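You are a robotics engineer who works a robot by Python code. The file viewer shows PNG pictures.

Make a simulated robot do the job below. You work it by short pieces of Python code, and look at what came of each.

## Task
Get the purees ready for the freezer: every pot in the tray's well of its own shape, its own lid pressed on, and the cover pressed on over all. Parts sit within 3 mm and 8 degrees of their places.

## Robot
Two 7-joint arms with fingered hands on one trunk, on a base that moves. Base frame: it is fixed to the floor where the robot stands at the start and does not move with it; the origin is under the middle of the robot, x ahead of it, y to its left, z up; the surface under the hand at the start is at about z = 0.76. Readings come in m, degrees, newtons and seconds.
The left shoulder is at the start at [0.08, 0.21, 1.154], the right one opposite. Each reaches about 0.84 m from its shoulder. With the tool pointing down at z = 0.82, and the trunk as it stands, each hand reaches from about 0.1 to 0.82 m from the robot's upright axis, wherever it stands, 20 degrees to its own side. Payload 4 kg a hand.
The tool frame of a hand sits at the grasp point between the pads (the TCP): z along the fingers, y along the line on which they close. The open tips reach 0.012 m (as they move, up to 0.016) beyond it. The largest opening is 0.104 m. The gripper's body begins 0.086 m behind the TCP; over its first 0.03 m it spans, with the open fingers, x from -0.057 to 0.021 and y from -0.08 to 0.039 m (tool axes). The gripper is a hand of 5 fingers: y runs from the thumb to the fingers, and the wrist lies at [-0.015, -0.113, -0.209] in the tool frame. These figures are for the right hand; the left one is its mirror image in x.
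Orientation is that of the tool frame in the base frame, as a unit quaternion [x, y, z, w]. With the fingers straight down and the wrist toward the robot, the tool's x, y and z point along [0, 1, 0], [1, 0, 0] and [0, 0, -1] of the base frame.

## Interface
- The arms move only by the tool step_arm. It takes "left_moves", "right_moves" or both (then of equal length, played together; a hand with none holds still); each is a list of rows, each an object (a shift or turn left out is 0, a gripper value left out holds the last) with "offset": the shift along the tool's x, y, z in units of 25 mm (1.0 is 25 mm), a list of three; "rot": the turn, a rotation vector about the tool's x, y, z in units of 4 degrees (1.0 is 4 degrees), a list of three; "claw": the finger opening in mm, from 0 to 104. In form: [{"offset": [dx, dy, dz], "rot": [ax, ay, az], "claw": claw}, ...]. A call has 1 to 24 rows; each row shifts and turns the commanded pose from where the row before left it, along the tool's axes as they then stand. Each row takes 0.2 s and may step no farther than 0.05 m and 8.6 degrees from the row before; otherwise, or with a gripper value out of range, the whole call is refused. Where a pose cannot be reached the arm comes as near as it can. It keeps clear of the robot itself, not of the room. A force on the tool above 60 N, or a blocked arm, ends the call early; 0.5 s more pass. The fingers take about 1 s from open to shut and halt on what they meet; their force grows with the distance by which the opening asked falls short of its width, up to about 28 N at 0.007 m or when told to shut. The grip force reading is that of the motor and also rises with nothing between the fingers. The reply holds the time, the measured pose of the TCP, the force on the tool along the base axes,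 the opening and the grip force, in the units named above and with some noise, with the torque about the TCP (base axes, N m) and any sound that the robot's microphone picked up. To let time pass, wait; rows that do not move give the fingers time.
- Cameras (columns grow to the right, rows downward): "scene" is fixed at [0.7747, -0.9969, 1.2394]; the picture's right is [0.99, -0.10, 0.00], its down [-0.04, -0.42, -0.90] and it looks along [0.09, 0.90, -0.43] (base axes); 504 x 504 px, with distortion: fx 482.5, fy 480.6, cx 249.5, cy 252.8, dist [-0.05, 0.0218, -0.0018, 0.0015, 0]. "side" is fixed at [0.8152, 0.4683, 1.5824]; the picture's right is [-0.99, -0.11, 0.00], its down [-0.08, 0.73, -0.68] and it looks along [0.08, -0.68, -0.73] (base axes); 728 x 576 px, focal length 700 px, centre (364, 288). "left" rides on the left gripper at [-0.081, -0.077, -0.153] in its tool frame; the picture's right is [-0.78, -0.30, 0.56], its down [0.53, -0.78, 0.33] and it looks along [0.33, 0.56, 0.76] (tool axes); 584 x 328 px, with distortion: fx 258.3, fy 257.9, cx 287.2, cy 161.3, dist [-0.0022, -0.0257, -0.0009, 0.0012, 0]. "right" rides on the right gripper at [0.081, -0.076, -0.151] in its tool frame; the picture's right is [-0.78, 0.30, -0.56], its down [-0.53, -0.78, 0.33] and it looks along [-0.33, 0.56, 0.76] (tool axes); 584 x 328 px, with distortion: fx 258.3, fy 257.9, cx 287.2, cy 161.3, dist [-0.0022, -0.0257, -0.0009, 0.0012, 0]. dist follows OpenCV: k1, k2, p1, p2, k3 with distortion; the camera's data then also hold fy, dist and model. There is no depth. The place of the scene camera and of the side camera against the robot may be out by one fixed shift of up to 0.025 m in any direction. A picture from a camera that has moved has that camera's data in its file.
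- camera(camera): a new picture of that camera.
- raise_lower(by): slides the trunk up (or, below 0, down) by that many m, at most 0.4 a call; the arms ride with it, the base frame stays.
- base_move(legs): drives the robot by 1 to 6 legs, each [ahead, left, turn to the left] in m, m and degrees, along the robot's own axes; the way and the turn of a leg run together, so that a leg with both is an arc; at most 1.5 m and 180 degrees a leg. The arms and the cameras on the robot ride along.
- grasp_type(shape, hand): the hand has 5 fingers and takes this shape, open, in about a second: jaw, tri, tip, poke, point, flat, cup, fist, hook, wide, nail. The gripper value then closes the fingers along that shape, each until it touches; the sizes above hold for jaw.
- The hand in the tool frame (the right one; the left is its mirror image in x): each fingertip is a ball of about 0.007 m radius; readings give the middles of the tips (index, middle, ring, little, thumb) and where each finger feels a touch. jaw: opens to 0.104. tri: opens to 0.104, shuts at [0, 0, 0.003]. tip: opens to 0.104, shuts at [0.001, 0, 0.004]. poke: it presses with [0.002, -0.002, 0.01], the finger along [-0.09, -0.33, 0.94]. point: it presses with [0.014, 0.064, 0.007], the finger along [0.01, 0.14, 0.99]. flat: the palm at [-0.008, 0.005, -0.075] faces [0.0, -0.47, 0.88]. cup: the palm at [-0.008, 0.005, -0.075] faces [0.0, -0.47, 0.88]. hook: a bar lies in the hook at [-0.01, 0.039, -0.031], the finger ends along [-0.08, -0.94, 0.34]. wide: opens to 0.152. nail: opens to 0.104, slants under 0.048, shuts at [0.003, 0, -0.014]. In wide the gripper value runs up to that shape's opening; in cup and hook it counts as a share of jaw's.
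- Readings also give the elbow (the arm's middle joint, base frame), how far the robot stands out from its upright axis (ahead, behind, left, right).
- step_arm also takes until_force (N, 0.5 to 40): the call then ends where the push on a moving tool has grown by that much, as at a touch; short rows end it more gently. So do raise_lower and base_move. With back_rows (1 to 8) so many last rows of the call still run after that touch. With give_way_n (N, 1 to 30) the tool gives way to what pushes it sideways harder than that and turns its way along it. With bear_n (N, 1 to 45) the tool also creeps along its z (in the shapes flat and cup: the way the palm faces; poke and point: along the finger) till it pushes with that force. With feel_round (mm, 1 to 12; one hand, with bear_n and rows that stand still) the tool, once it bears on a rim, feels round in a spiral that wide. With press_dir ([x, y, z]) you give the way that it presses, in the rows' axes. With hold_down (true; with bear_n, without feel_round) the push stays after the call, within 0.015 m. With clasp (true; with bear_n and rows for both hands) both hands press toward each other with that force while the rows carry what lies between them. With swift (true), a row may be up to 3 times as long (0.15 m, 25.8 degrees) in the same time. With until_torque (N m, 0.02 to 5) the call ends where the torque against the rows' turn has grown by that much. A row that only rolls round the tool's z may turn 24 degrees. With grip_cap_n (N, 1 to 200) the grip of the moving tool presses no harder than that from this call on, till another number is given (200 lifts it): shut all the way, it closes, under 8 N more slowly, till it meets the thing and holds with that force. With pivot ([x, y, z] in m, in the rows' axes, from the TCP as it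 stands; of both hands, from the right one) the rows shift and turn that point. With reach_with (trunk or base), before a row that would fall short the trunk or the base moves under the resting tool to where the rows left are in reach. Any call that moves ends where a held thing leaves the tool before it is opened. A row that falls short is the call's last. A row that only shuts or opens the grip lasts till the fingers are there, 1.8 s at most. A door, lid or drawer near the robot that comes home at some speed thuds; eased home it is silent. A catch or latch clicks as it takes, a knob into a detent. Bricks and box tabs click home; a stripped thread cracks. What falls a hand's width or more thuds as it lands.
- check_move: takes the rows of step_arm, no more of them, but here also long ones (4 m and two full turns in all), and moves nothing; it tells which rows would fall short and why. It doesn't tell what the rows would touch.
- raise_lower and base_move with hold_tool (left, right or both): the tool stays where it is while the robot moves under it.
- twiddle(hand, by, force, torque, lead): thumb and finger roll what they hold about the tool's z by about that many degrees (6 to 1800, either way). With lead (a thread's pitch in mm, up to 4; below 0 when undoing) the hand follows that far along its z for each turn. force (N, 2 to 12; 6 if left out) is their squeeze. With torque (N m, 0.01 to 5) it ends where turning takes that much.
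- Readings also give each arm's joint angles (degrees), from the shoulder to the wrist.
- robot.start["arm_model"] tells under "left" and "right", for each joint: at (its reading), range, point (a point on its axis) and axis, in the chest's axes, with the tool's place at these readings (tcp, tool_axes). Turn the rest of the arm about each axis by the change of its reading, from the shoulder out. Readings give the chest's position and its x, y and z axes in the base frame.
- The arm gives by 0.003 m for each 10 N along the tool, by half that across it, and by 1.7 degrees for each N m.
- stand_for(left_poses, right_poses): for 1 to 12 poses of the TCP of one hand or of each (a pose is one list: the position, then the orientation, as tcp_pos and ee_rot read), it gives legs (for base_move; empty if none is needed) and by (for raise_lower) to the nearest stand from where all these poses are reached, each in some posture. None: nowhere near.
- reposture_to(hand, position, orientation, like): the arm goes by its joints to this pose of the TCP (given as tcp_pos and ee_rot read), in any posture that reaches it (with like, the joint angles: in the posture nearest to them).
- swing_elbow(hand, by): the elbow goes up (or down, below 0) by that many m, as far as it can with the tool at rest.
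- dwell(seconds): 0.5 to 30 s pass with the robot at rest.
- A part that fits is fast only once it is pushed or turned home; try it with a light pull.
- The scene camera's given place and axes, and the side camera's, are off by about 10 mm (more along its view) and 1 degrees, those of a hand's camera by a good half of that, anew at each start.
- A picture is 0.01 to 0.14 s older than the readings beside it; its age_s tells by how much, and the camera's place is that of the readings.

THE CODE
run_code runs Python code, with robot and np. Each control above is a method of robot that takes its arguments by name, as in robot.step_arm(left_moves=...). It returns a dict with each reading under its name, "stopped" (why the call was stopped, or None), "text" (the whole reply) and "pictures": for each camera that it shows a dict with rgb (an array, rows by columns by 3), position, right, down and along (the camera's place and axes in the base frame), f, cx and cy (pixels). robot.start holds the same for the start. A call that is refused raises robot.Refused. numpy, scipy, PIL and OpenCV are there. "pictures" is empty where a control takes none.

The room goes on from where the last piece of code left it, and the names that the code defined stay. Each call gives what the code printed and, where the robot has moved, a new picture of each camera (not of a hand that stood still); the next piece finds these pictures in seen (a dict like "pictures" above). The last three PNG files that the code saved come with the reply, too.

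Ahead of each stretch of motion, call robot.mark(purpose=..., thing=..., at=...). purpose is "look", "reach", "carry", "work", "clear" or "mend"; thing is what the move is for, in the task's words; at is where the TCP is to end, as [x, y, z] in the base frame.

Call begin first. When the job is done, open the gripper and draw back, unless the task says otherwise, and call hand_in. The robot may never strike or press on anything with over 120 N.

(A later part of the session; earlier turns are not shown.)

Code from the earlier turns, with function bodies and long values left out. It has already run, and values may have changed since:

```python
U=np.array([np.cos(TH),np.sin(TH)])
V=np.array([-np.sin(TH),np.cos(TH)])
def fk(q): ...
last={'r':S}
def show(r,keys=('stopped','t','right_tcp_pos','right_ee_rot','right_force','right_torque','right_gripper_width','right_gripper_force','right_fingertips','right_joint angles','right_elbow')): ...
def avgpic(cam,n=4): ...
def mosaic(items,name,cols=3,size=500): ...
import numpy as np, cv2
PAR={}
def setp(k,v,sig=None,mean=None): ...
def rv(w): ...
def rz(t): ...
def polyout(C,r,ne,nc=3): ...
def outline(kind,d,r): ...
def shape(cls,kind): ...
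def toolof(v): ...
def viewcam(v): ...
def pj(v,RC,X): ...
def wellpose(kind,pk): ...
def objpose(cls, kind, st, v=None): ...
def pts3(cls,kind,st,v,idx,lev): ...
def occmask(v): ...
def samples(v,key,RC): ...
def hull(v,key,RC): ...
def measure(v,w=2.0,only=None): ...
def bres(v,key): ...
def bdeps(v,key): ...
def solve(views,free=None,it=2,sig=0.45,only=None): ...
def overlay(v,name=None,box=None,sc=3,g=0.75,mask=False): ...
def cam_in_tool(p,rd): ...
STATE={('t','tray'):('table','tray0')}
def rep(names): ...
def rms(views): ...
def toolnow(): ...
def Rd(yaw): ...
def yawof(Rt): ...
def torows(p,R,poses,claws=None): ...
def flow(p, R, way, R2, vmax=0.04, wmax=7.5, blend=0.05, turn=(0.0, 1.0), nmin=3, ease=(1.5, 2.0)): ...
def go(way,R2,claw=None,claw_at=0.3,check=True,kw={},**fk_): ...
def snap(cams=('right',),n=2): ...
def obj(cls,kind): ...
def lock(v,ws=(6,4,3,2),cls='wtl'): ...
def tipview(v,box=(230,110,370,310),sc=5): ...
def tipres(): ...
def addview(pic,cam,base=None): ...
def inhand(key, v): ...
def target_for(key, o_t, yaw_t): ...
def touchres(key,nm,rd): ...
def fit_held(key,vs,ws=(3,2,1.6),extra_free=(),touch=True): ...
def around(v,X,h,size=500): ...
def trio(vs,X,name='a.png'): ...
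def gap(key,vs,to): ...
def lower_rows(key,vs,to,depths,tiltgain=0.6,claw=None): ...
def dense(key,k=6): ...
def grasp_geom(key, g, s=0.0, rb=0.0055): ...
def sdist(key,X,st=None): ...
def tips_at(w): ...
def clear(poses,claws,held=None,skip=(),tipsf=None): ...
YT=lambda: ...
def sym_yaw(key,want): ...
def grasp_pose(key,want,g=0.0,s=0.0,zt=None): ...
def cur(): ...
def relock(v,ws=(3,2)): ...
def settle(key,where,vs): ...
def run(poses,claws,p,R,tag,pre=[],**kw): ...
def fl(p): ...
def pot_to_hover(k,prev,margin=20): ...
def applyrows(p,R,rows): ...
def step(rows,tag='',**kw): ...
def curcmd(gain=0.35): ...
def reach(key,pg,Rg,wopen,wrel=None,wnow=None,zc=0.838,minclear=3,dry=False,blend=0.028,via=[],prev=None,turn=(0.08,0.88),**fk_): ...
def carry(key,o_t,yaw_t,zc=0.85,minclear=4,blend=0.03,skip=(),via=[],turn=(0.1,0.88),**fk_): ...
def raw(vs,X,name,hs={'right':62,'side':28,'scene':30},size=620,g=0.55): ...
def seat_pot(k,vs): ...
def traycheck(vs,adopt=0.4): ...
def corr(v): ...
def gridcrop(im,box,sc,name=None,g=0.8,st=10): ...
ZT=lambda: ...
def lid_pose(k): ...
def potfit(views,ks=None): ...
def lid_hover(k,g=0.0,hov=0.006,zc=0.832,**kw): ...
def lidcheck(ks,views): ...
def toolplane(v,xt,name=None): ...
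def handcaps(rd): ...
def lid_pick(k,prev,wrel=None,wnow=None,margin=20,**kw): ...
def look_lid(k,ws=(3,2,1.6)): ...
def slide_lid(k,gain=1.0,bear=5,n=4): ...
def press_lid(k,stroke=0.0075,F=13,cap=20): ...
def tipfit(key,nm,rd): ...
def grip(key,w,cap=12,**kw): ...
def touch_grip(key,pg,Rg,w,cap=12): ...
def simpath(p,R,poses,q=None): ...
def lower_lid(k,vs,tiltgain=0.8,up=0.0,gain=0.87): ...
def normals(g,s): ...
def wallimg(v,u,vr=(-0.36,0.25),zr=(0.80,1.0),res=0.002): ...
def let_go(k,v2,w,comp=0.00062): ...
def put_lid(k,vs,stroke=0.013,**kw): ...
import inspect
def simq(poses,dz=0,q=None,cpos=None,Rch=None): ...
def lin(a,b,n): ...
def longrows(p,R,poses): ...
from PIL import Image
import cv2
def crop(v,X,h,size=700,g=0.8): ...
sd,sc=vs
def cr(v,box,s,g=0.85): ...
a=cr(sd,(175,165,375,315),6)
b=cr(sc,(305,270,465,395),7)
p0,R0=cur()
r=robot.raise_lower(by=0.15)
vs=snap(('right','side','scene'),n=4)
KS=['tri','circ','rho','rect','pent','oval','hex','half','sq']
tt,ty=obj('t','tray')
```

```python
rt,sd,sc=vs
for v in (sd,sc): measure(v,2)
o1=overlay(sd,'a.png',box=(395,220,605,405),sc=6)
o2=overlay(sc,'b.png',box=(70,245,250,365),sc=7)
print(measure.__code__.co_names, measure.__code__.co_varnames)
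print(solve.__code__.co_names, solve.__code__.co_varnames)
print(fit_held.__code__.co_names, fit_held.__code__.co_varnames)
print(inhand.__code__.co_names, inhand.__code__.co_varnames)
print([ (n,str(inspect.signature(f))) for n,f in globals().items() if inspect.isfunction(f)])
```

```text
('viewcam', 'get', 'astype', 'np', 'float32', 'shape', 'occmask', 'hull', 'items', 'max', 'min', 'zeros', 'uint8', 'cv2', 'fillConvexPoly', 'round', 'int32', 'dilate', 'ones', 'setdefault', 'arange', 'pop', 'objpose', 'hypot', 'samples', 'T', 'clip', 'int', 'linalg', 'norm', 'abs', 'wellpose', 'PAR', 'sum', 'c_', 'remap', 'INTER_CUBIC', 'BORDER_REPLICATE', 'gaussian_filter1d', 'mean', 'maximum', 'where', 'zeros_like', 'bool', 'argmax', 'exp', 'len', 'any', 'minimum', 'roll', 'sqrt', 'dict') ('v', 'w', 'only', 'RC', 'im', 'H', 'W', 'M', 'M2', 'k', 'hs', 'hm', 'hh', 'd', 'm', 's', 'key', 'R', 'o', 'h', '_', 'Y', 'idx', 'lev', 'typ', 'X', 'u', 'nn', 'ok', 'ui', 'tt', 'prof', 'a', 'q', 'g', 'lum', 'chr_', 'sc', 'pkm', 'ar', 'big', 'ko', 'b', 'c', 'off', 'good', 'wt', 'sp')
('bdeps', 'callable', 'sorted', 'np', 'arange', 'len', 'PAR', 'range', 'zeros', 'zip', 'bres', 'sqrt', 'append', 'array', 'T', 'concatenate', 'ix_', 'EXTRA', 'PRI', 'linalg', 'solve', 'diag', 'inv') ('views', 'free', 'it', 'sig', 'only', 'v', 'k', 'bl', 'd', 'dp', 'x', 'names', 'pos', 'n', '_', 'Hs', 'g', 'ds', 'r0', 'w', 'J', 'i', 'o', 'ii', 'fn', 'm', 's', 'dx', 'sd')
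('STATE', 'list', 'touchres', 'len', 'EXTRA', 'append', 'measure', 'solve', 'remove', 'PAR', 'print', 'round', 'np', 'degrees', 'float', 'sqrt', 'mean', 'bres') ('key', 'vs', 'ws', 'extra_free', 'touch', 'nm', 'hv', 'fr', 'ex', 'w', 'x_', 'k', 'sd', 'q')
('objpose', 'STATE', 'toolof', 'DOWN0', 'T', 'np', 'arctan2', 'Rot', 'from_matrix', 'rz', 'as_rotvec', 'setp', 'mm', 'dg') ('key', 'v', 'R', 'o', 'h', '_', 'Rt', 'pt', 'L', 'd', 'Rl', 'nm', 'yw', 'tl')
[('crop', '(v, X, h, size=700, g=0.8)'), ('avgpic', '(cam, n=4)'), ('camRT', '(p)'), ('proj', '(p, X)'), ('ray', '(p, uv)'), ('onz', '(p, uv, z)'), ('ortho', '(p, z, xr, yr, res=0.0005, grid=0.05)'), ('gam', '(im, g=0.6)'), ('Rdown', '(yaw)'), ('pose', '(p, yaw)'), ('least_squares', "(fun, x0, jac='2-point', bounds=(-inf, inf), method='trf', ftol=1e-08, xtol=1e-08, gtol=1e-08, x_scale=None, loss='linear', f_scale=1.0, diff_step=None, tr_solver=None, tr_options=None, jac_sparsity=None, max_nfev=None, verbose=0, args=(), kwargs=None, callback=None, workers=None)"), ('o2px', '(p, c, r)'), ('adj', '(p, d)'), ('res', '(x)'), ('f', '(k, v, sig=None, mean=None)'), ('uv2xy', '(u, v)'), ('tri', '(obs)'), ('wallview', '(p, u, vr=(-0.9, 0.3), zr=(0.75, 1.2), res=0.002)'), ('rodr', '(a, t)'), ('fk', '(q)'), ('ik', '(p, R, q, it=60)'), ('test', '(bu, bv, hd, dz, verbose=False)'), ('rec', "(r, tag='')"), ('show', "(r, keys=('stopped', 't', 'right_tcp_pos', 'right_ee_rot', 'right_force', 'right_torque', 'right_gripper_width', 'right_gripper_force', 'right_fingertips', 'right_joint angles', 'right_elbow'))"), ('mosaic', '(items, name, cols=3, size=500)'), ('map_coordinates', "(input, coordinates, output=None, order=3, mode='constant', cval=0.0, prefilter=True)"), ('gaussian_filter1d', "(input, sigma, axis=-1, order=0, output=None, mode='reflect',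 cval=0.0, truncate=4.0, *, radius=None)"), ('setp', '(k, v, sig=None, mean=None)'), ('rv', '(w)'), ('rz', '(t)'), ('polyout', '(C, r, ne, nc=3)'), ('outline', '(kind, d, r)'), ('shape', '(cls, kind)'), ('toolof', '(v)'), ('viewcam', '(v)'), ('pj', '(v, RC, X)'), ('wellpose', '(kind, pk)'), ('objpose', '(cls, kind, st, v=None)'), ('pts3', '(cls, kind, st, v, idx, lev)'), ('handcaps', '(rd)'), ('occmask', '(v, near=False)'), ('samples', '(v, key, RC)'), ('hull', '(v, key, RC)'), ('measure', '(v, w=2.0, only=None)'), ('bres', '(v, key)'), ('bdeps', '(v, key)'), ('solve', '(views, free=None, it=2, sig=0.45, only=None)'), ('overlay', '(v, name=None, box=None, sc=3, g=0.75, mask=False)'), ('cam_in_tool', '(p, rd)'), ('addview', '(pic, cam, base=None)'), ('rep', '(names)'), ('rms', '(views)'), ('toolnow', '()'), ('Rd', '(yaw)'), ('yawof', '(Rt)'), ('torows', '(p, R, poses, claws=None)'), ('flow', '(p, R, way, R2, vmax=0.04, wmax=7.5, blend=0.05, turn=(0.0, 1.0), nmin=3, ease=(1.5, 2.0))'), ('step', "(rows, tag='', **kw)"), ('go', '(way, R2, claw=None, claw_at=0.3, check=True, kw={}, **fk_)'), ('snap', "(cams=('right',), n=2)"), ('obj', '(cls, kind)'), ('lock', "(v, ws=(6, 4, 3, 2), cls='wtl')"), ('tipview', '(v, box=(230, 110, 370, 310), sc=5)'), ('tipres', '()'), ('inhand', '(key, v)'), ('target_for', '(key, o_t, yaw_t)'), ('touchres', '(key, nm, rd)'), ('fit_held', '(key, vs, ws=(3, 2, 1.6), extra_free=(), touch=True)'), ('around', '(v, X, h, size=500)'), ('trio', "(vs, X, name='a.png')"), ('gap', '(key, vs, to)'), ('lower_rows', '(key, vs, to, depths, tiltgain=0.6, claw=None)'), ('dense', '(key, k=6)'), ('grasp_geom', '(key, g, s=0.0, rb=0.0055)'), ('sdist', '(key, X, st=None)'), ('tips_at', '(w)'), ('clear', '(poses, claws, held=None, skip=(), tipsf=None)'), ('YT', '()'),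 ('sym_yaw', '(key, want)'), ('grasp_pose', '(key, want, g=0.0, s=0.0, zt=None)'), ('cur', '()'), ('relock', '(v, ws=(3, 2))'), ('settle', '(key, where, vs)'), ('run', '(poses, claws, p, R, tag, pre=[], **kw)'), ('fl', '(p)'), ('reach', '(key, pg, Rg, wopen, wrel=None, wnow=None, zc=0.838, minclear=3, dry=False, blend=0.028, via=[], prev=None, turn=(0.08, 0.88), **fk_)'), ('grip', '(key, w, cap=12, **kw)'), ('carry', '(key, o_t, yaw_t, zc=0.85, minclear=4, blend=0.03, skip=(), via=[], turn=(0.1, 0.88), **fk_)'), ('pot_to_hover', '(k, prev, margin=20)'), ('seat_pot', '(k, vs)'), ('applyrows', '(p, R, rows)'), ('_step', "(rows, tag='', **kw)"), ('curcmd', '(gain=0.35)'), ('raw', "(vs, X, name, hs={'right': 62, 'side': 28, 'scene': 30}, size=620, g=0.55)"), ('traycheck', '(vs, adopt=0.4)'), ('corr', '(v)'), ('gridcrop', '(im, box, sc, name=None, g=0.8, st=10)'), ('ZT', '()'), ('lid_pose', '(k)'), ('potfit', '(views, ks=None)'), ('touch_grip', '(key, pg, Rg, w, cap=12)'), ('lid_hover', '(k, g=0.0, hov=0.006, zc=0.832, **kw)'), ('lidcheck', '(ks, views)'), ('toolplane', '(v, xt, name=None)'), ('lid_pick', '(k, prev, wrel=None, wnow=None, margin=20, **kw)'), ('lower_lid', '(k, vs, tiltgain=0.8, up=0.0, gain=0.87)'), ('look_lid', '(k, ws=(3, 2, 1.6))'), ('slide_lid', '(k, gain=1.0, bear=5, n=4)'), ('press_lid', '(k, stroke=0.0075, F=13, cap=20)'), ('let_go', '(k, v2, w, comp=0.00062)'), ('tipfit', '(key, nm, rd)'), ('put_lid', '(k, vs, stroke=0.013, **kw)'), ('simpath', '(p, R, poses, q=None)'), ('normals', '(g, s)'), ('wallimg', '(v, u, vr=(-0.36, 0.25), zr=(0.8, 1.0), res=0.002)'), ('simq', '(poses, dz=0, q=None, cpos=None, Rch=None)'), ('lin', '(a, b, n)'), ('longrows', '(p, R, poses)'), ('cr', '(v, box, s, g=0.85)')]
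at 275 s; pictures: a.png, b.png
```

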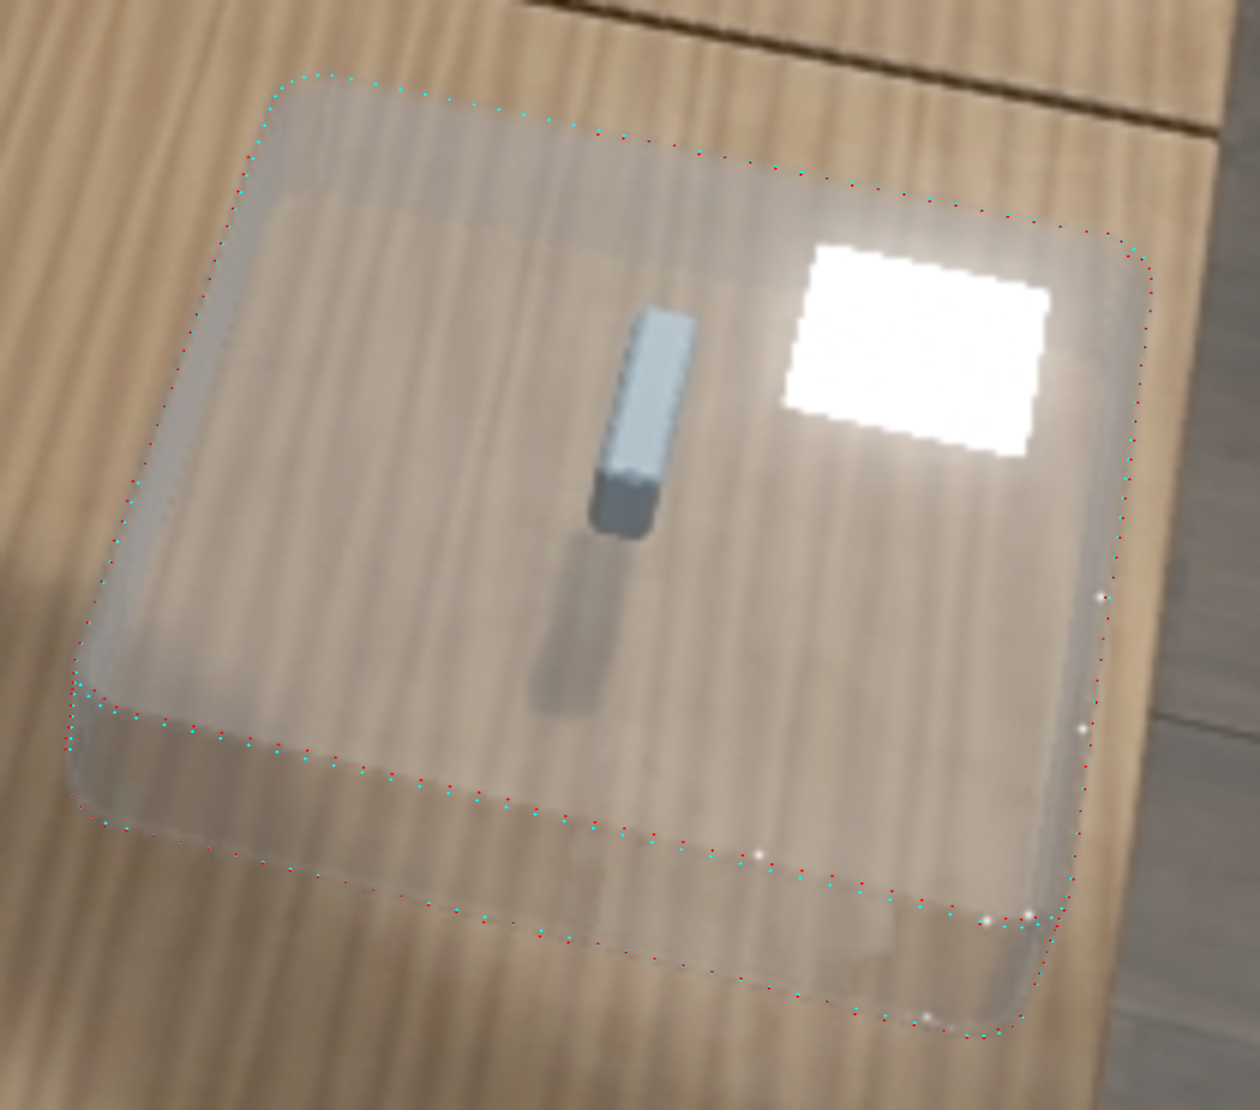

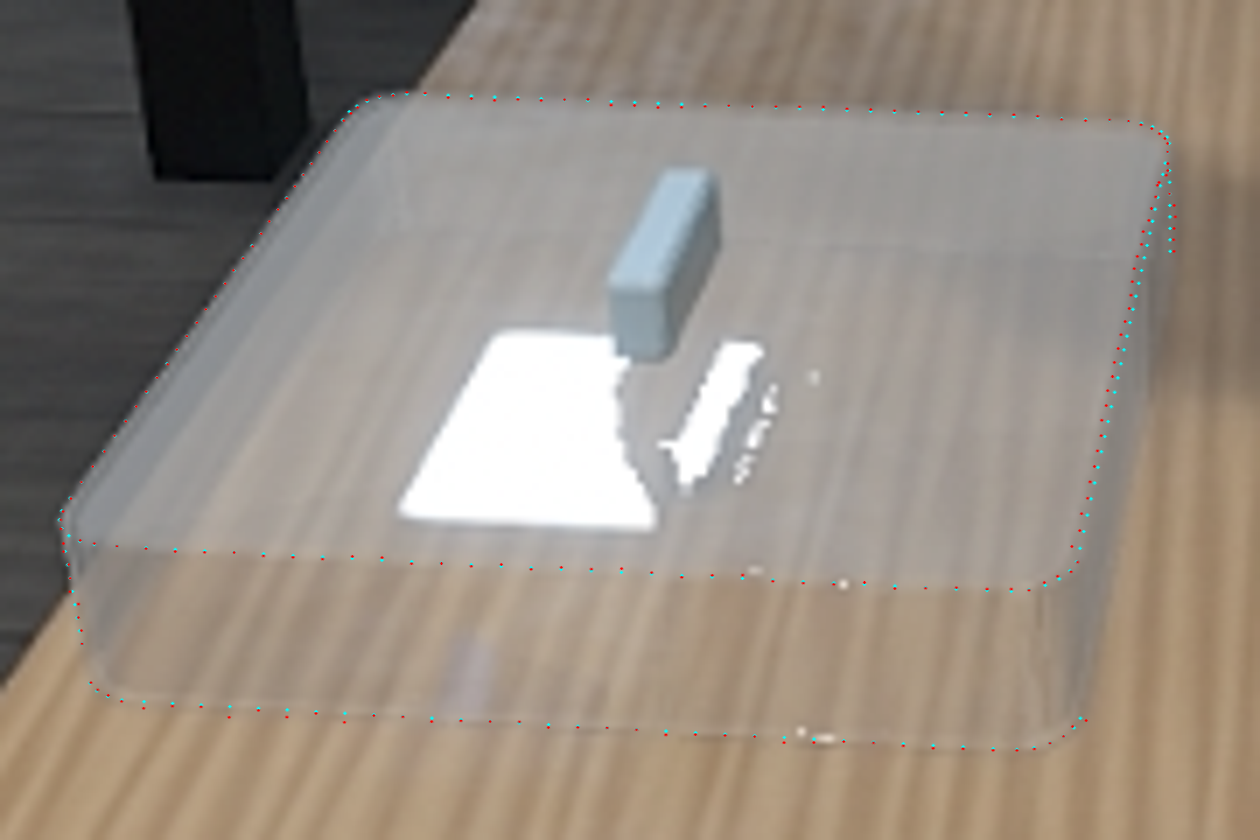

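```python
BG={'side':sd,'scene':sc}
solve([sd,sc],free=['c_cover_0'])
ct,cy=obj('c','cover'); print('cover',ct,np.degrees(cy))
Rg=Rd(cy)
pg=np.r_[ct[:2],ct[2]+0.0135]
ph=pg+[0,0,0.011]
p0,R0=curcmd()
way=[ph+[0,0,0.045],ph]
poses,sk=flow(p0,R0,way,Rg,vmax=0.04,blend=0.04,turn=(0.05,0.8))
claws=list(np.interp(np.arange(len(poses)),[0,2,8],[56,56,40]))
for (p,R),c in zip(poses,claws): print(np.round(p,3),round(c))
robot.mark(purpose='reach',thing='cover',at=fl(pg))
r=run(poses,claws,p0,R0,'reach cover')
show(last['r'])
print(last['r']['chest position'])
```

```text
cover [ 0.705  -0.2549  0.8025] -10.636109014919622
  seen-cmd deg [-0.02 -0.1   0.1 ]
[ 1.116 -0.457  0.953] 56
[ 1.085 -0.441  0.947] 56
[ 1.051 -0.424  0.94 ] 56
[ 1.016 -0.408  0.934] 53
[ 0.982 -0.391  0.927] 51
[ 0.948 -0.374  0.92 ] 48
[ 0.914 -0.357  0.913] 45
[ 0.879 -0.34   0.906] 43
[ 0.845 -0.324  0.9  ] 40
[ 0.811 -0.307  0.893] 40
[ 0.777 -0.29   0.886] 40
[ 0.742 -0.273  0.879] 40
[ 0.711 -0.258  0.864] 40
[ 0.705 -0.255  0.837] 40
[ 0.705 -0.255  0.827] 40
reach cover rows 15 t 279.5 elbow [ 0.374 -0.103  1.189] chest z 1.3458 F [-0.1, 0.3, 0.2] joints [69.0, -55.0, 4.0, 111.0, 39.0, -26.0, -51.0]
{'stopped': None, 't': 279.5, 'right_tcp_pos': [0.7059, -0.2548, 0.8299], 'right_ee_rot': [0.769, 0.639, 0.001, 0.0], 'right_force': [-0.1, 0.3, 0.2], 'right_torque': [0.0, -0.02, 0.02], 'right_gripper_width': 0.0404, 'right_gripper_force': 0.1, 'right_fingertips': [[0.0099, 0.0275, 0.0033], [-0.0094, 0.0273, 0.0037], [-0.025, -0.0073, -0.0548], [-0.0364, -0.0089, -0.0611], [-0.0002, -0.0284, 0.0034]], 'right_joint angles': [69.3, -54.8, 4.3, 110.8, 38.9, -25.5, -51.3], 'right_elbow': [0.3735, -0.1026, 1.1894]}
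[0.4025, -0.1204, 1.3458]
at 279 s; pictures: scene, right, side
```

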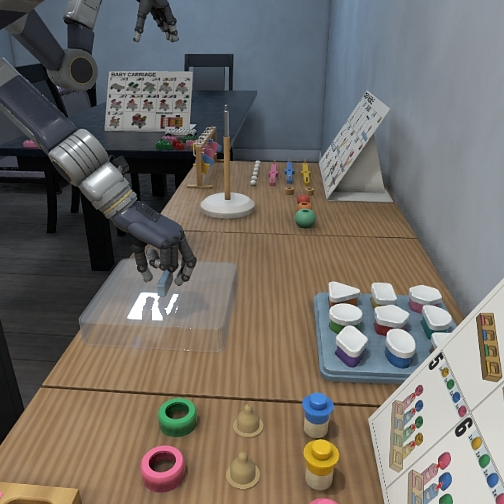

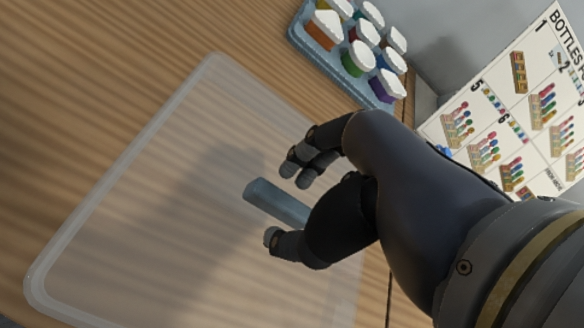

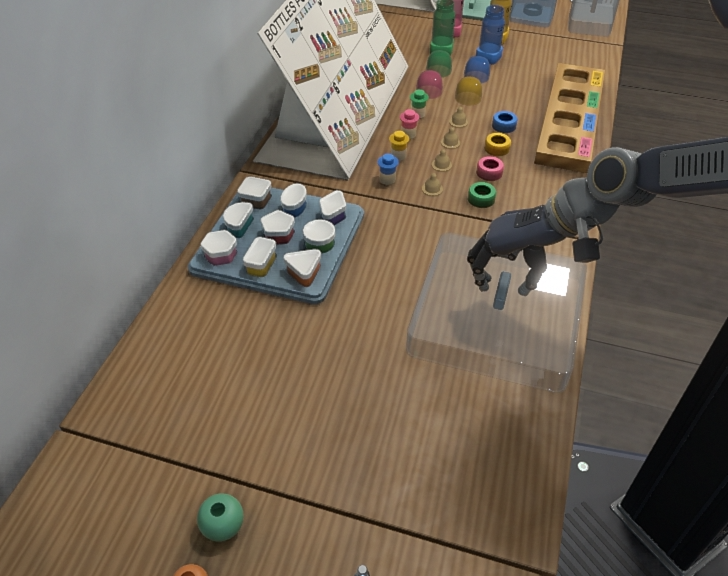

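```python
vs=snap(('right','side','scene'),n=3)
rt=vs[0]
relock(rt,(6,4,3,2))
print(PAR['jit%d'%rt['id']] if 'jit%d'%rt['id'] in PAR else [k for k in PAR if k.startswith('jit')][-2:])
p,R=cur(); print(p,np.degrees(yawof(R)),R[:,2])
print('to grasp mm',np.round((pg-p)*1000,1), 'in tool',np.round(R.T@(pg-p)*1000,1))
overlay(rt,'a.png',box=(0,0,440,328),sc=3)
print(rms([rt]))
```

```text
[-0.001  -0.0012  0.0001  0.0001 -0.003   0.0011]
[ 0.7048 -0.2552  0.8287] -10.601138181017276 [ 0.0047  0.0024 -1.    ]
to grasp mm [  0.2   0.3 -12.7] in tool [ 0.3  0.1 12.7]
240 right {'t': 0.29, 'l': 0.32, 'p': 0.21, 'c': 0.48}
None
at 279 s; pictures: a.png
```

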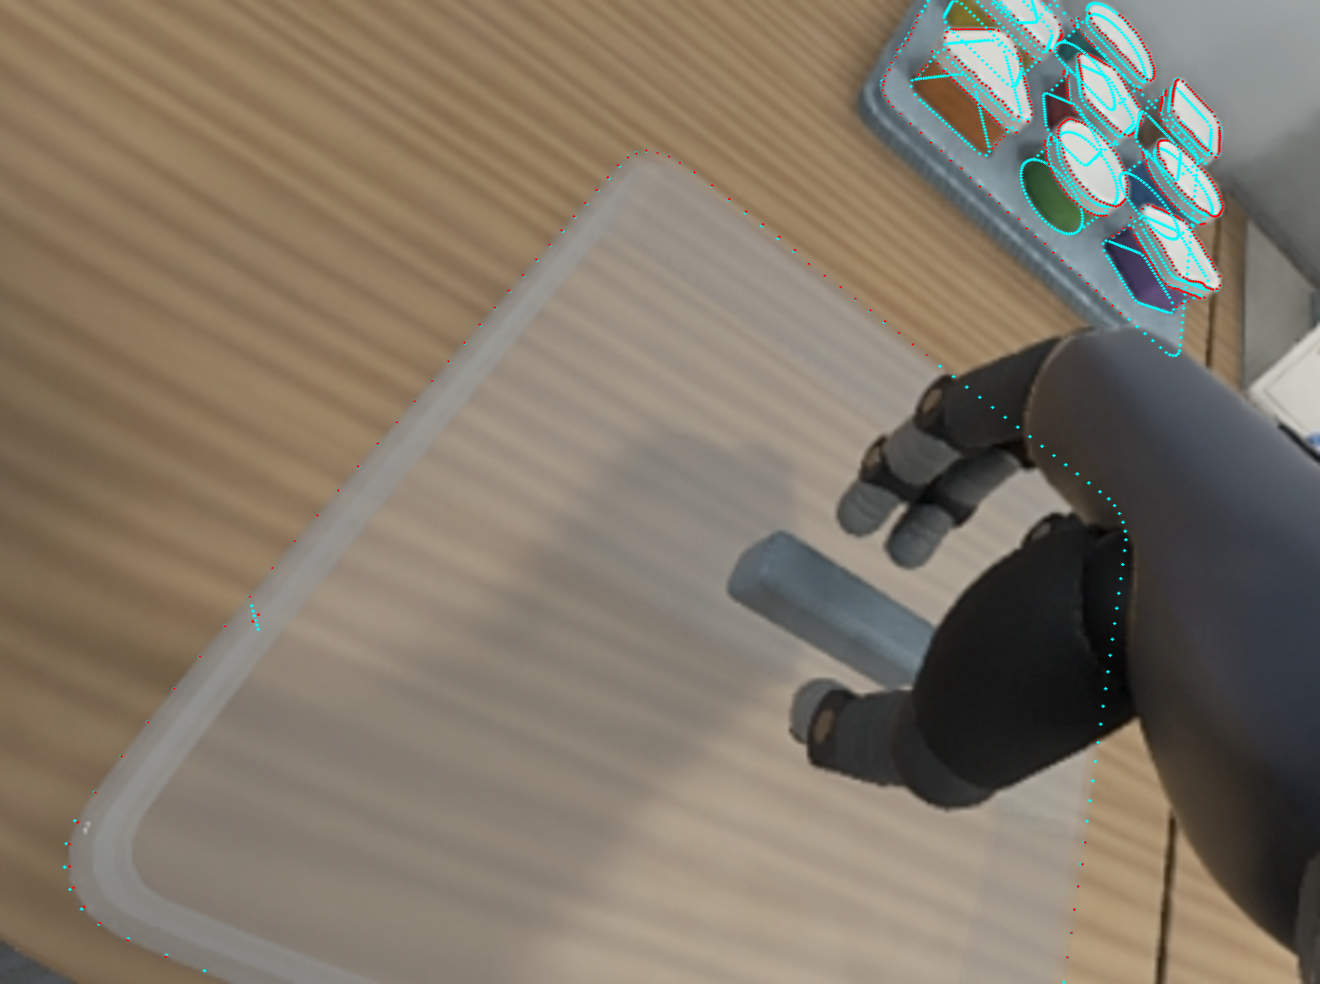

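```python
p,R=cur()
tgt=np.r_[pg[:2],0.8177]
d=R.T@(tgt-p)/0.025
rows=[{'offset':fl(d*s) if False else [float(x) for x in d*s],'claw':c} for s,c in zip([0.35,0.4,0.25],[36,31,26])]
rows+=[{'claw':0},{'claw':0}]
r=step(rows,'grip cover',grip_cap_n=20)
show(last['r']); print(last['r'].get('right_touch'))
vs=snap(('right','side','scene'),n=3)
rt=vs[0]
relock(rt,(4,3,2))
p,R=cur(); print(p,np.degrees(yawof(R)),R[:,2])
overlay(rt,'a.png',box=(0,0,440,328),sc=3)
rms([rt])
```

```text
{'stopped': None, 't': 282.0, 'right_tcp_pos': [0.705, -0.2543, 0.8176], 'right_ee_rot': [0.769, 0.639, 0.001, 0.0], 'right_force': [0.2, -0.7, -0.1], 'right_torque': [0.0, -0.01, 0.04], 'right_gripper_width': 0.0113, 'right_gripper_force': 19.7, 'right_fingertips': [[0.0092, 0.0123, 0.0038], [-0.0096, 0.0115, 0.0038], [-0.0251, -0.0068, -0.0621], [-0.036, -0.007, -0.0673], [-0.0002, -0.0126, 0.0034]], 'right_joint angles': [69.5, -53.8, 4.2, 108.4, 40.9, -24.5, -53.6], 'right_elbow': [0.3765, -0.1046, 1.182]}
[[0.0094, 0.0079, 0.0036], [-0.0087, 0.008, 0.0041], None, None, [0.0003, -0.0085, 0.0035]]
[ 0.7054 -0.2553  0.8172] -10.633301806743379 [ 0.0044  0.0029 -1.    ]
243 right {'t': 0.34, 'l': 0.31, 'p': 0.27, 'c': 0.44}
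at 282 s; pictures: scene, right, side, a.png
```

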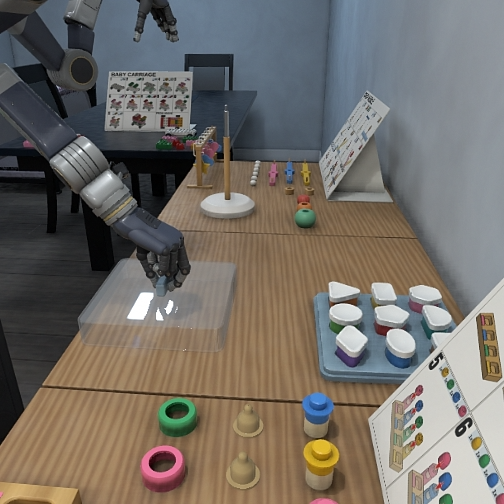

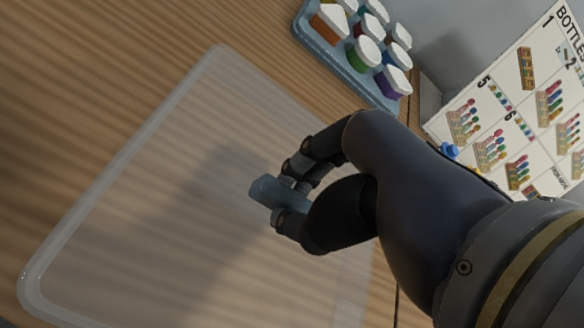

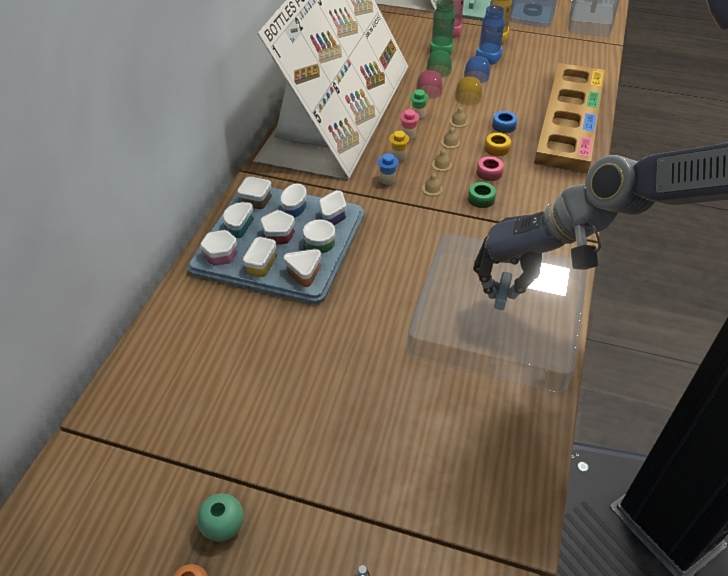

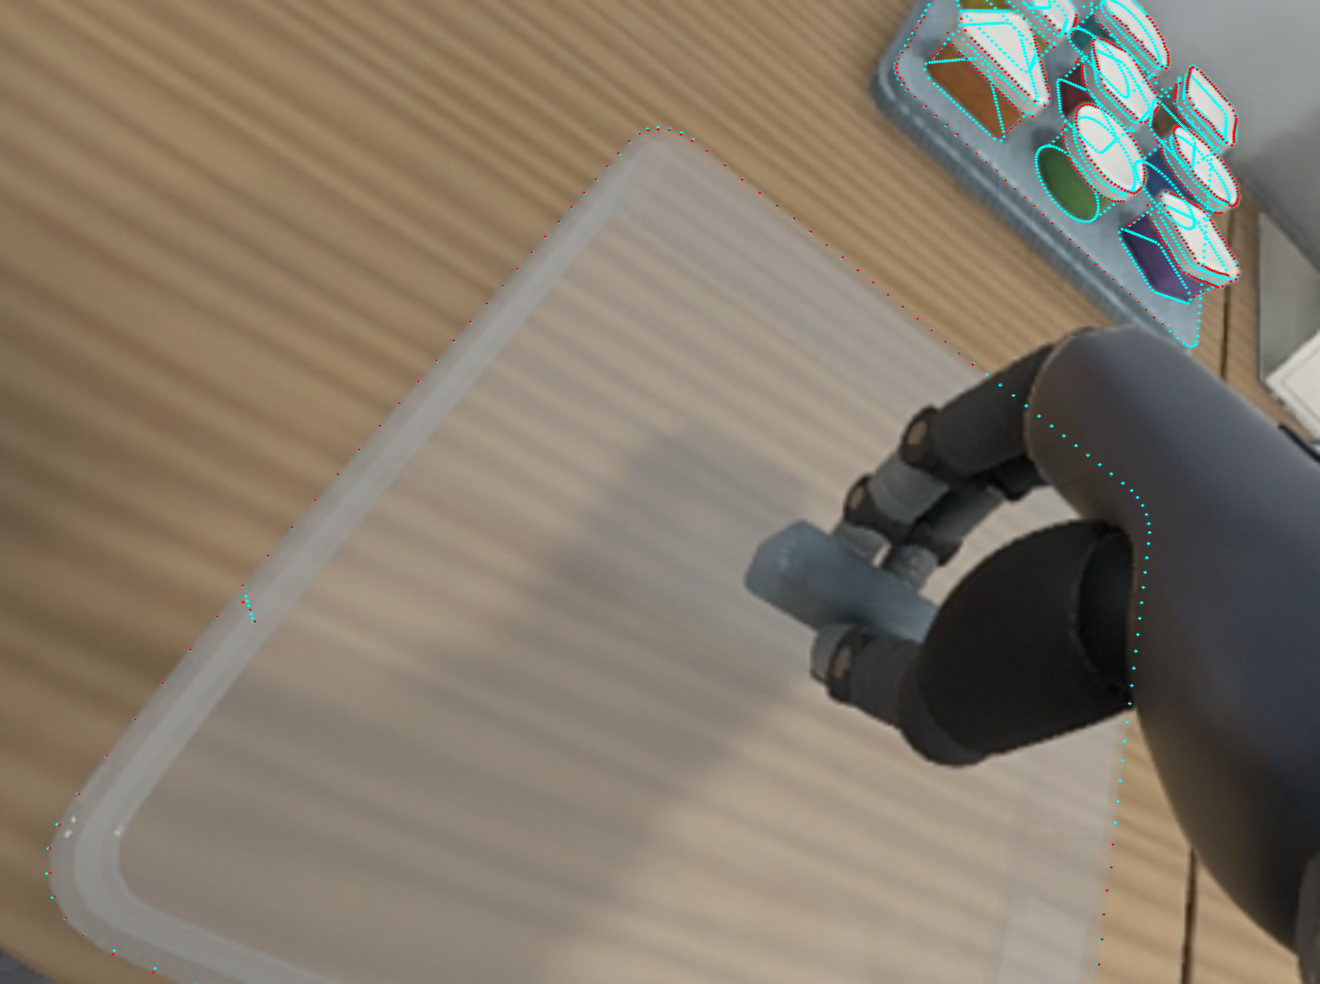

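```python
key=('c','cover')
setp('c_cover_1',PAR['c_cover_0'].copy(),np.array([0.003,0.003,np.radians(3)]))
STATE[key]=('table','c_cover_1')
for v in vs: v['objs'][key]=STATE[key]
for w in (3,2,2):
    for v in vs: measure(v,w)
    solve(vs,free=['c_cover_1','jit%d'%rt['id']])
print(PAR['c_cover_0'],PAR['c_cover_1'],np.degrees(PAR['c_cover_1'][2]-PAR['c_cover_0'][2]),PAR['jit%d'%rt['id']])
rms(vs)
inhand(key,rt)
print(STATE[key],PAR[STATE[key][1]])
p,R=cur()
print(p,np.degrees(yawof(R)))
tt,ty=obj('t','tray')
o_t=np.r_[tt[:2],tt[2]+0.007+PAR['h_c'][0]]
print(target_for(key,o_t,ty))
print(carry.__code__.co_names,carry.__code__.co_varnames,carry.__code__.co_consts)
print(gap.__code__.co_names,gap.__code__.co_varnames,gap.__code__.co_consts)
```

```text
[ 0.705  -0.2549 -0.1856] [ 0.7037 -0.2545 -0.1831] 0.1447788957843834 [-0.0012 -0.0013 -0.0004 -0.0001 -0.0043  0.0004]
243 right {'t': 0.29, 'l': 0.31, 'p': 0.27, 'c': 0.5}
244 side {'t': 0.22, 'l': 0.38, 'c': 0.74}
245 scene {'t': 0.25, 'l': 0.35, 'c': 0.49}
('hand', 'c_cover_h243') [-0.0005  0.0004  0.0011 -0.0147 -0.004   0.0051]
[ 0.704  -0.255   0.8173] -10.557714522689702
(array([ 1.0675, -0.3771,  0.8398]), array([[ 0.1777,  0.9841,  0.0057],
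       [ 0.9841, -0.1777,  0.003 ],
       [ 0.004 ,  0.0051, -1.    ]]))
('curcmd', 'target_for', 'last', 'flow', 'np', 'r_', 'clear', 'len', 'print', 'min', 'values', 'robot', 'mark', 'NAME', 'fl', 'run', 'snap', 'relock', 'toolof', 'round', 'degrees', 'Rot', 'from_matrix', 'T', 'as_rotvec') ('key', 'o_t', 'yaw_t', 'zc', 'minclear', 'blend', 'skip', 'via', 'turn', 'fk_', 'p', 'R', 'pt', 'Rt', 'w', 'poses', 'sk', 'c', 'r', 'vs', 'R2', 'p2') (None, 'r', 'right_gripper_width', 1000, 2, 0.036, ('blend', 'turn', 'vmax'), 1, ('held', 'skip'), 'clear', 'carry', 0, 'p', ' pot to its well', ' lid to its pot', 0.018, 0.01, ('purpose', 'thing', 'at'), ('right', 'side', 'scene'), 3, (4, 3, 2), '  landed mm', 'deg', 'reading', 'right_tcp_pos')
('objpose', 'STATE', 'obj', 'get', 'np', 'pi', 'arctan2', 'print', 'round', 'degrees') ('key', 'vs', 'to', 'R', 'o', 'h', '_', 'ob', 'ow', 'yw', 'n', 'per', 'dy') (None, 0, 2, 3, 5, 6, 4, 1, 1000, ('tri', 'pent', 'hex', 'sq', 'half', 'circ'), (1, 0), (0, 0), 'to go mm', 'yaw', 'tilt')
at 282 s; pictures: none, as the robot has not moved
```

```python
p0,R0=curcmd()
ph,Rh=target_for(key,o_t,ty)
dirn=(ph-p0)*[1,1,0]; dirn/=np.linalg.norm(dirn)
way=[p0+[0,0,0.028],np.r_[(p0+0.10*dirn)[:2],0.888],np.r_[ph[:2],0.888],ph]
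poses,sk=flow(p0,R0,way,Rh,vmax=0.033,blend=0.03,turn=(0.15,0.8))
for (p,R) in poses: print(np.round(p,3), 'rest mm',round(1000*np.linalg.norm((p-ph)[:2])),'bottom',round(p[2]-0.057,3))
print(len(poses))
robot.mark(purpose='carry',thing='cover to the tray',at=fl(ph-[0,0,0.013]))
r=run(poses,None,p0,R0,'carry cover')
show(last['r']); print(last['r'].get('right_touch'))
```

```text
seen-cmd deg [ 0.17 -0.33  0.08]
[ 0.704 -0.255  0.828] rest mm 383 bottom 0.771
[ 0.719 -0.26   0.851] rest mm 368 bottom 0.794
[ 0.746 -0.269  0.864] rest mm 339 bottom 0.807
[ 0.774 -0.278  0.877] rest mm 310 bottom 0.82
[ 0.802 -0.288  0.886] rest mm 280 bottom 0.829
[ 0.832 -0.298  0.888] rest mm 248 bottom 0.831
[ 0.862 -0.308  0.888] rest mm 216 bottom 0.831
[ 0.892 -0.318  0.888] rest mm 185 bottom 0.831
[ 0.922 -0.328  0.888] rest mm 153 bottom 0.831
[ 0.952 -0.338  0.888] rest mm 121 bottom 0.831
[ 0.982 -0.349  0.888] rest mm 90 bottom 0.831
[ 1.013 -0.359  0.888] rest mm 58 bottom 0.831
[ 1.043 -0.369  0.888] rest mm 26 bottom 0.831
[ 1.066 -0.377  0.871] rest mm 2 bottom 0.814
[ 1.067 -0.377  0.848] rest mm 0 bottom 0.791
[ 1.067 -0.377  0.84 ] rest mm 0 bottom 0.783
16
carry cover rows 16 t 286.5 elbow [ 0.659 -0.294  1.059] chest z 1.3448 F [-1.1, -0.2, -1.9] joints [79.0, 20.0, -26.0, 66.0, 13.0, -48.0, -7.0]
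{'stopped': None, 't': 286.5, 'right_tcp_pos': [1.0674, -0.376, 0.8403], 'right_ee_rot': [0.767, 0.642, 0.001, -0.001], 'right_force': [-1.1, -0.2, -1.9], 'right_torque': [0.0, 0.0, -0.02], 'right_gripper_width': 0.0107, 'right_gripper_force': 19.7, 'right_fingertips': [[0.0092, 0.0123, 0.0038], [-0.0096, 0.0115, 0.0038], [-0.0245, -0.0053, -0.0649], [-0.0363, -0.0059, -0.0714], [-0.0002, -0.0126, 0.0034]], 'right_joint angles': [78.7, 20.3, -25.7, 66.2, 13.3, -47.7, -7.3], 'right_elbow': [0.6591, -0.2941, 1.0587]}
[[0.0089, 0.0078, 0.0037], [-0.0091, 0.0076, 0.0045], None, None, [0.0003, -0.0085, 0.0038]]
at 286 s; pictures: scene, right, side
```

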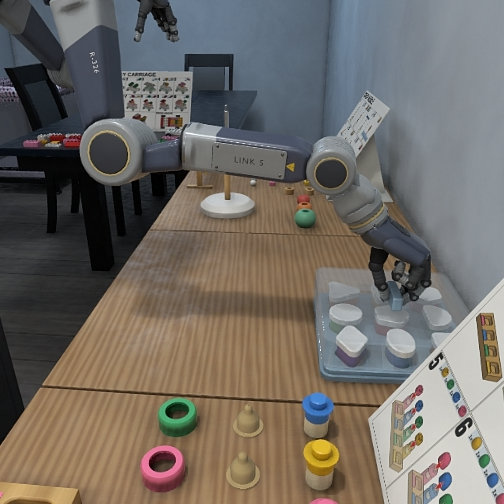

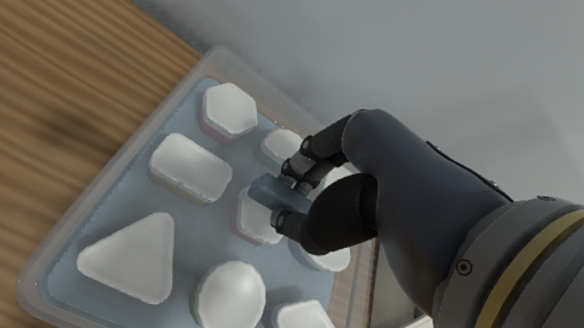

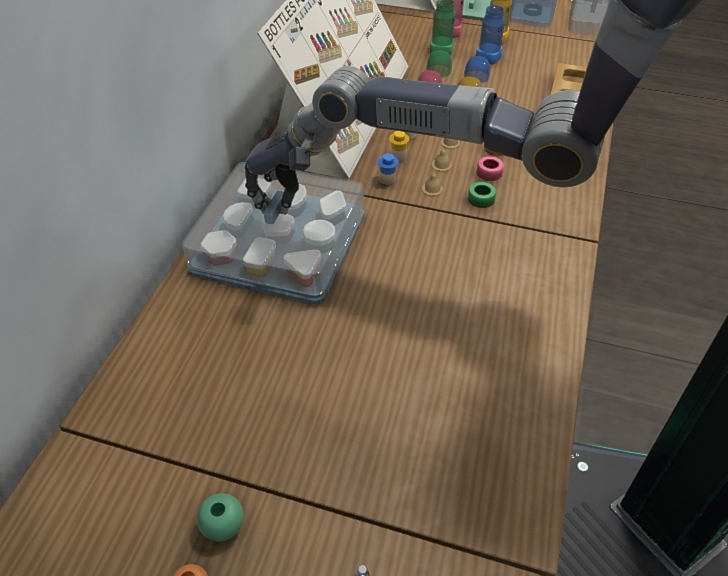

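```python
def look_cover(ws=(4,3,2,1.6),n=4,pics=True):
    vs=snap(('right','side','scene'),n=n)
    rt=vs[0]; st=STATE[key]
    jn='jit%d'%rt['id']
    # hand pose from lids/tray seen through the clear cover
    o=dict(rt['objs']); rt['objs']={k:s for k,s in o.items() if k!=key}
    for w in (4,3,2):
        measure(rt,w); solve([rt],free=[jn])
    blk=dict(rt['blk']); rt['objs']=o
    for v in vs:
        v['_all']=dict(v['objs'])
    for w in ws:
        for v in vs:
            v['objs']={key:st}; v['blk']={}
            measure(v,w)
        rt['objs']=o; 
        for k_,b_ in blk.items():
            if k_!=key: rt['blk'][k_]=b_
        out=solve(vs,free=[st[1],jn])
    R_,o_,h_,_=objpose('c','cover',st,rt)
    tt,ty=obj('t','tray')
    dy=(ty-np.arctan2(R_[1,0],R_[0,0])+np.pi/4)%(np.pi/2)-np.pi/4
    bot=o_-R_[:,2]*h_
    print('in hand',np.round(PAR[st[1]][:3]*1000,2),PAR[st[1]][3:].round(4),'jit',np.round(PAR[jn]*1000,1))
    print('rim centre to tray top: u,v,z mm',np.round([(tt-bot)[:2]@U[:2]*1000,(tt-bot)[:2]@V[:2]*1000,(tt-bot)[2]*1000],2),'yaw',round(np.degrees(dy),2),'normal lean u,v deg',np.round(np.degrees([R_[:2,2]@U[:2],R_[:2,2]@V[:2]]),2))
    rms(vs)
    last['cg']=(tt-bot,dy,R_,o_,bot)
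    if pics:
        overlay(vs[0],'a.png',box=(0,30,440,328),sc=3)
        overlay(vs[1],'b.png',box=(175,150,375,310),sc=6)
        overlay(vs[2],'c.png',box=(305,255,475,390),sc=7)
    return vs
vs=look_cover()
```

```text
in hand [-0.65  0.72 -1.55] [-0.0156 -0.0071  0.0213] jit [ 0.9 -0.1 -0.5  1.5 -1.9 -0.8]
rim centre to tray top: u,v,z mm [ 1.37 -2.21 -5.88] yaw 0.02 normal lean u,v deg [0.99 0.14]
246 right {'l': 0.59, 'c': 0.58}
247 side {'c': 0.73}
248 scene {'c': 0.52}
at 286 s; pictures: a.png, b.png, c.png
```

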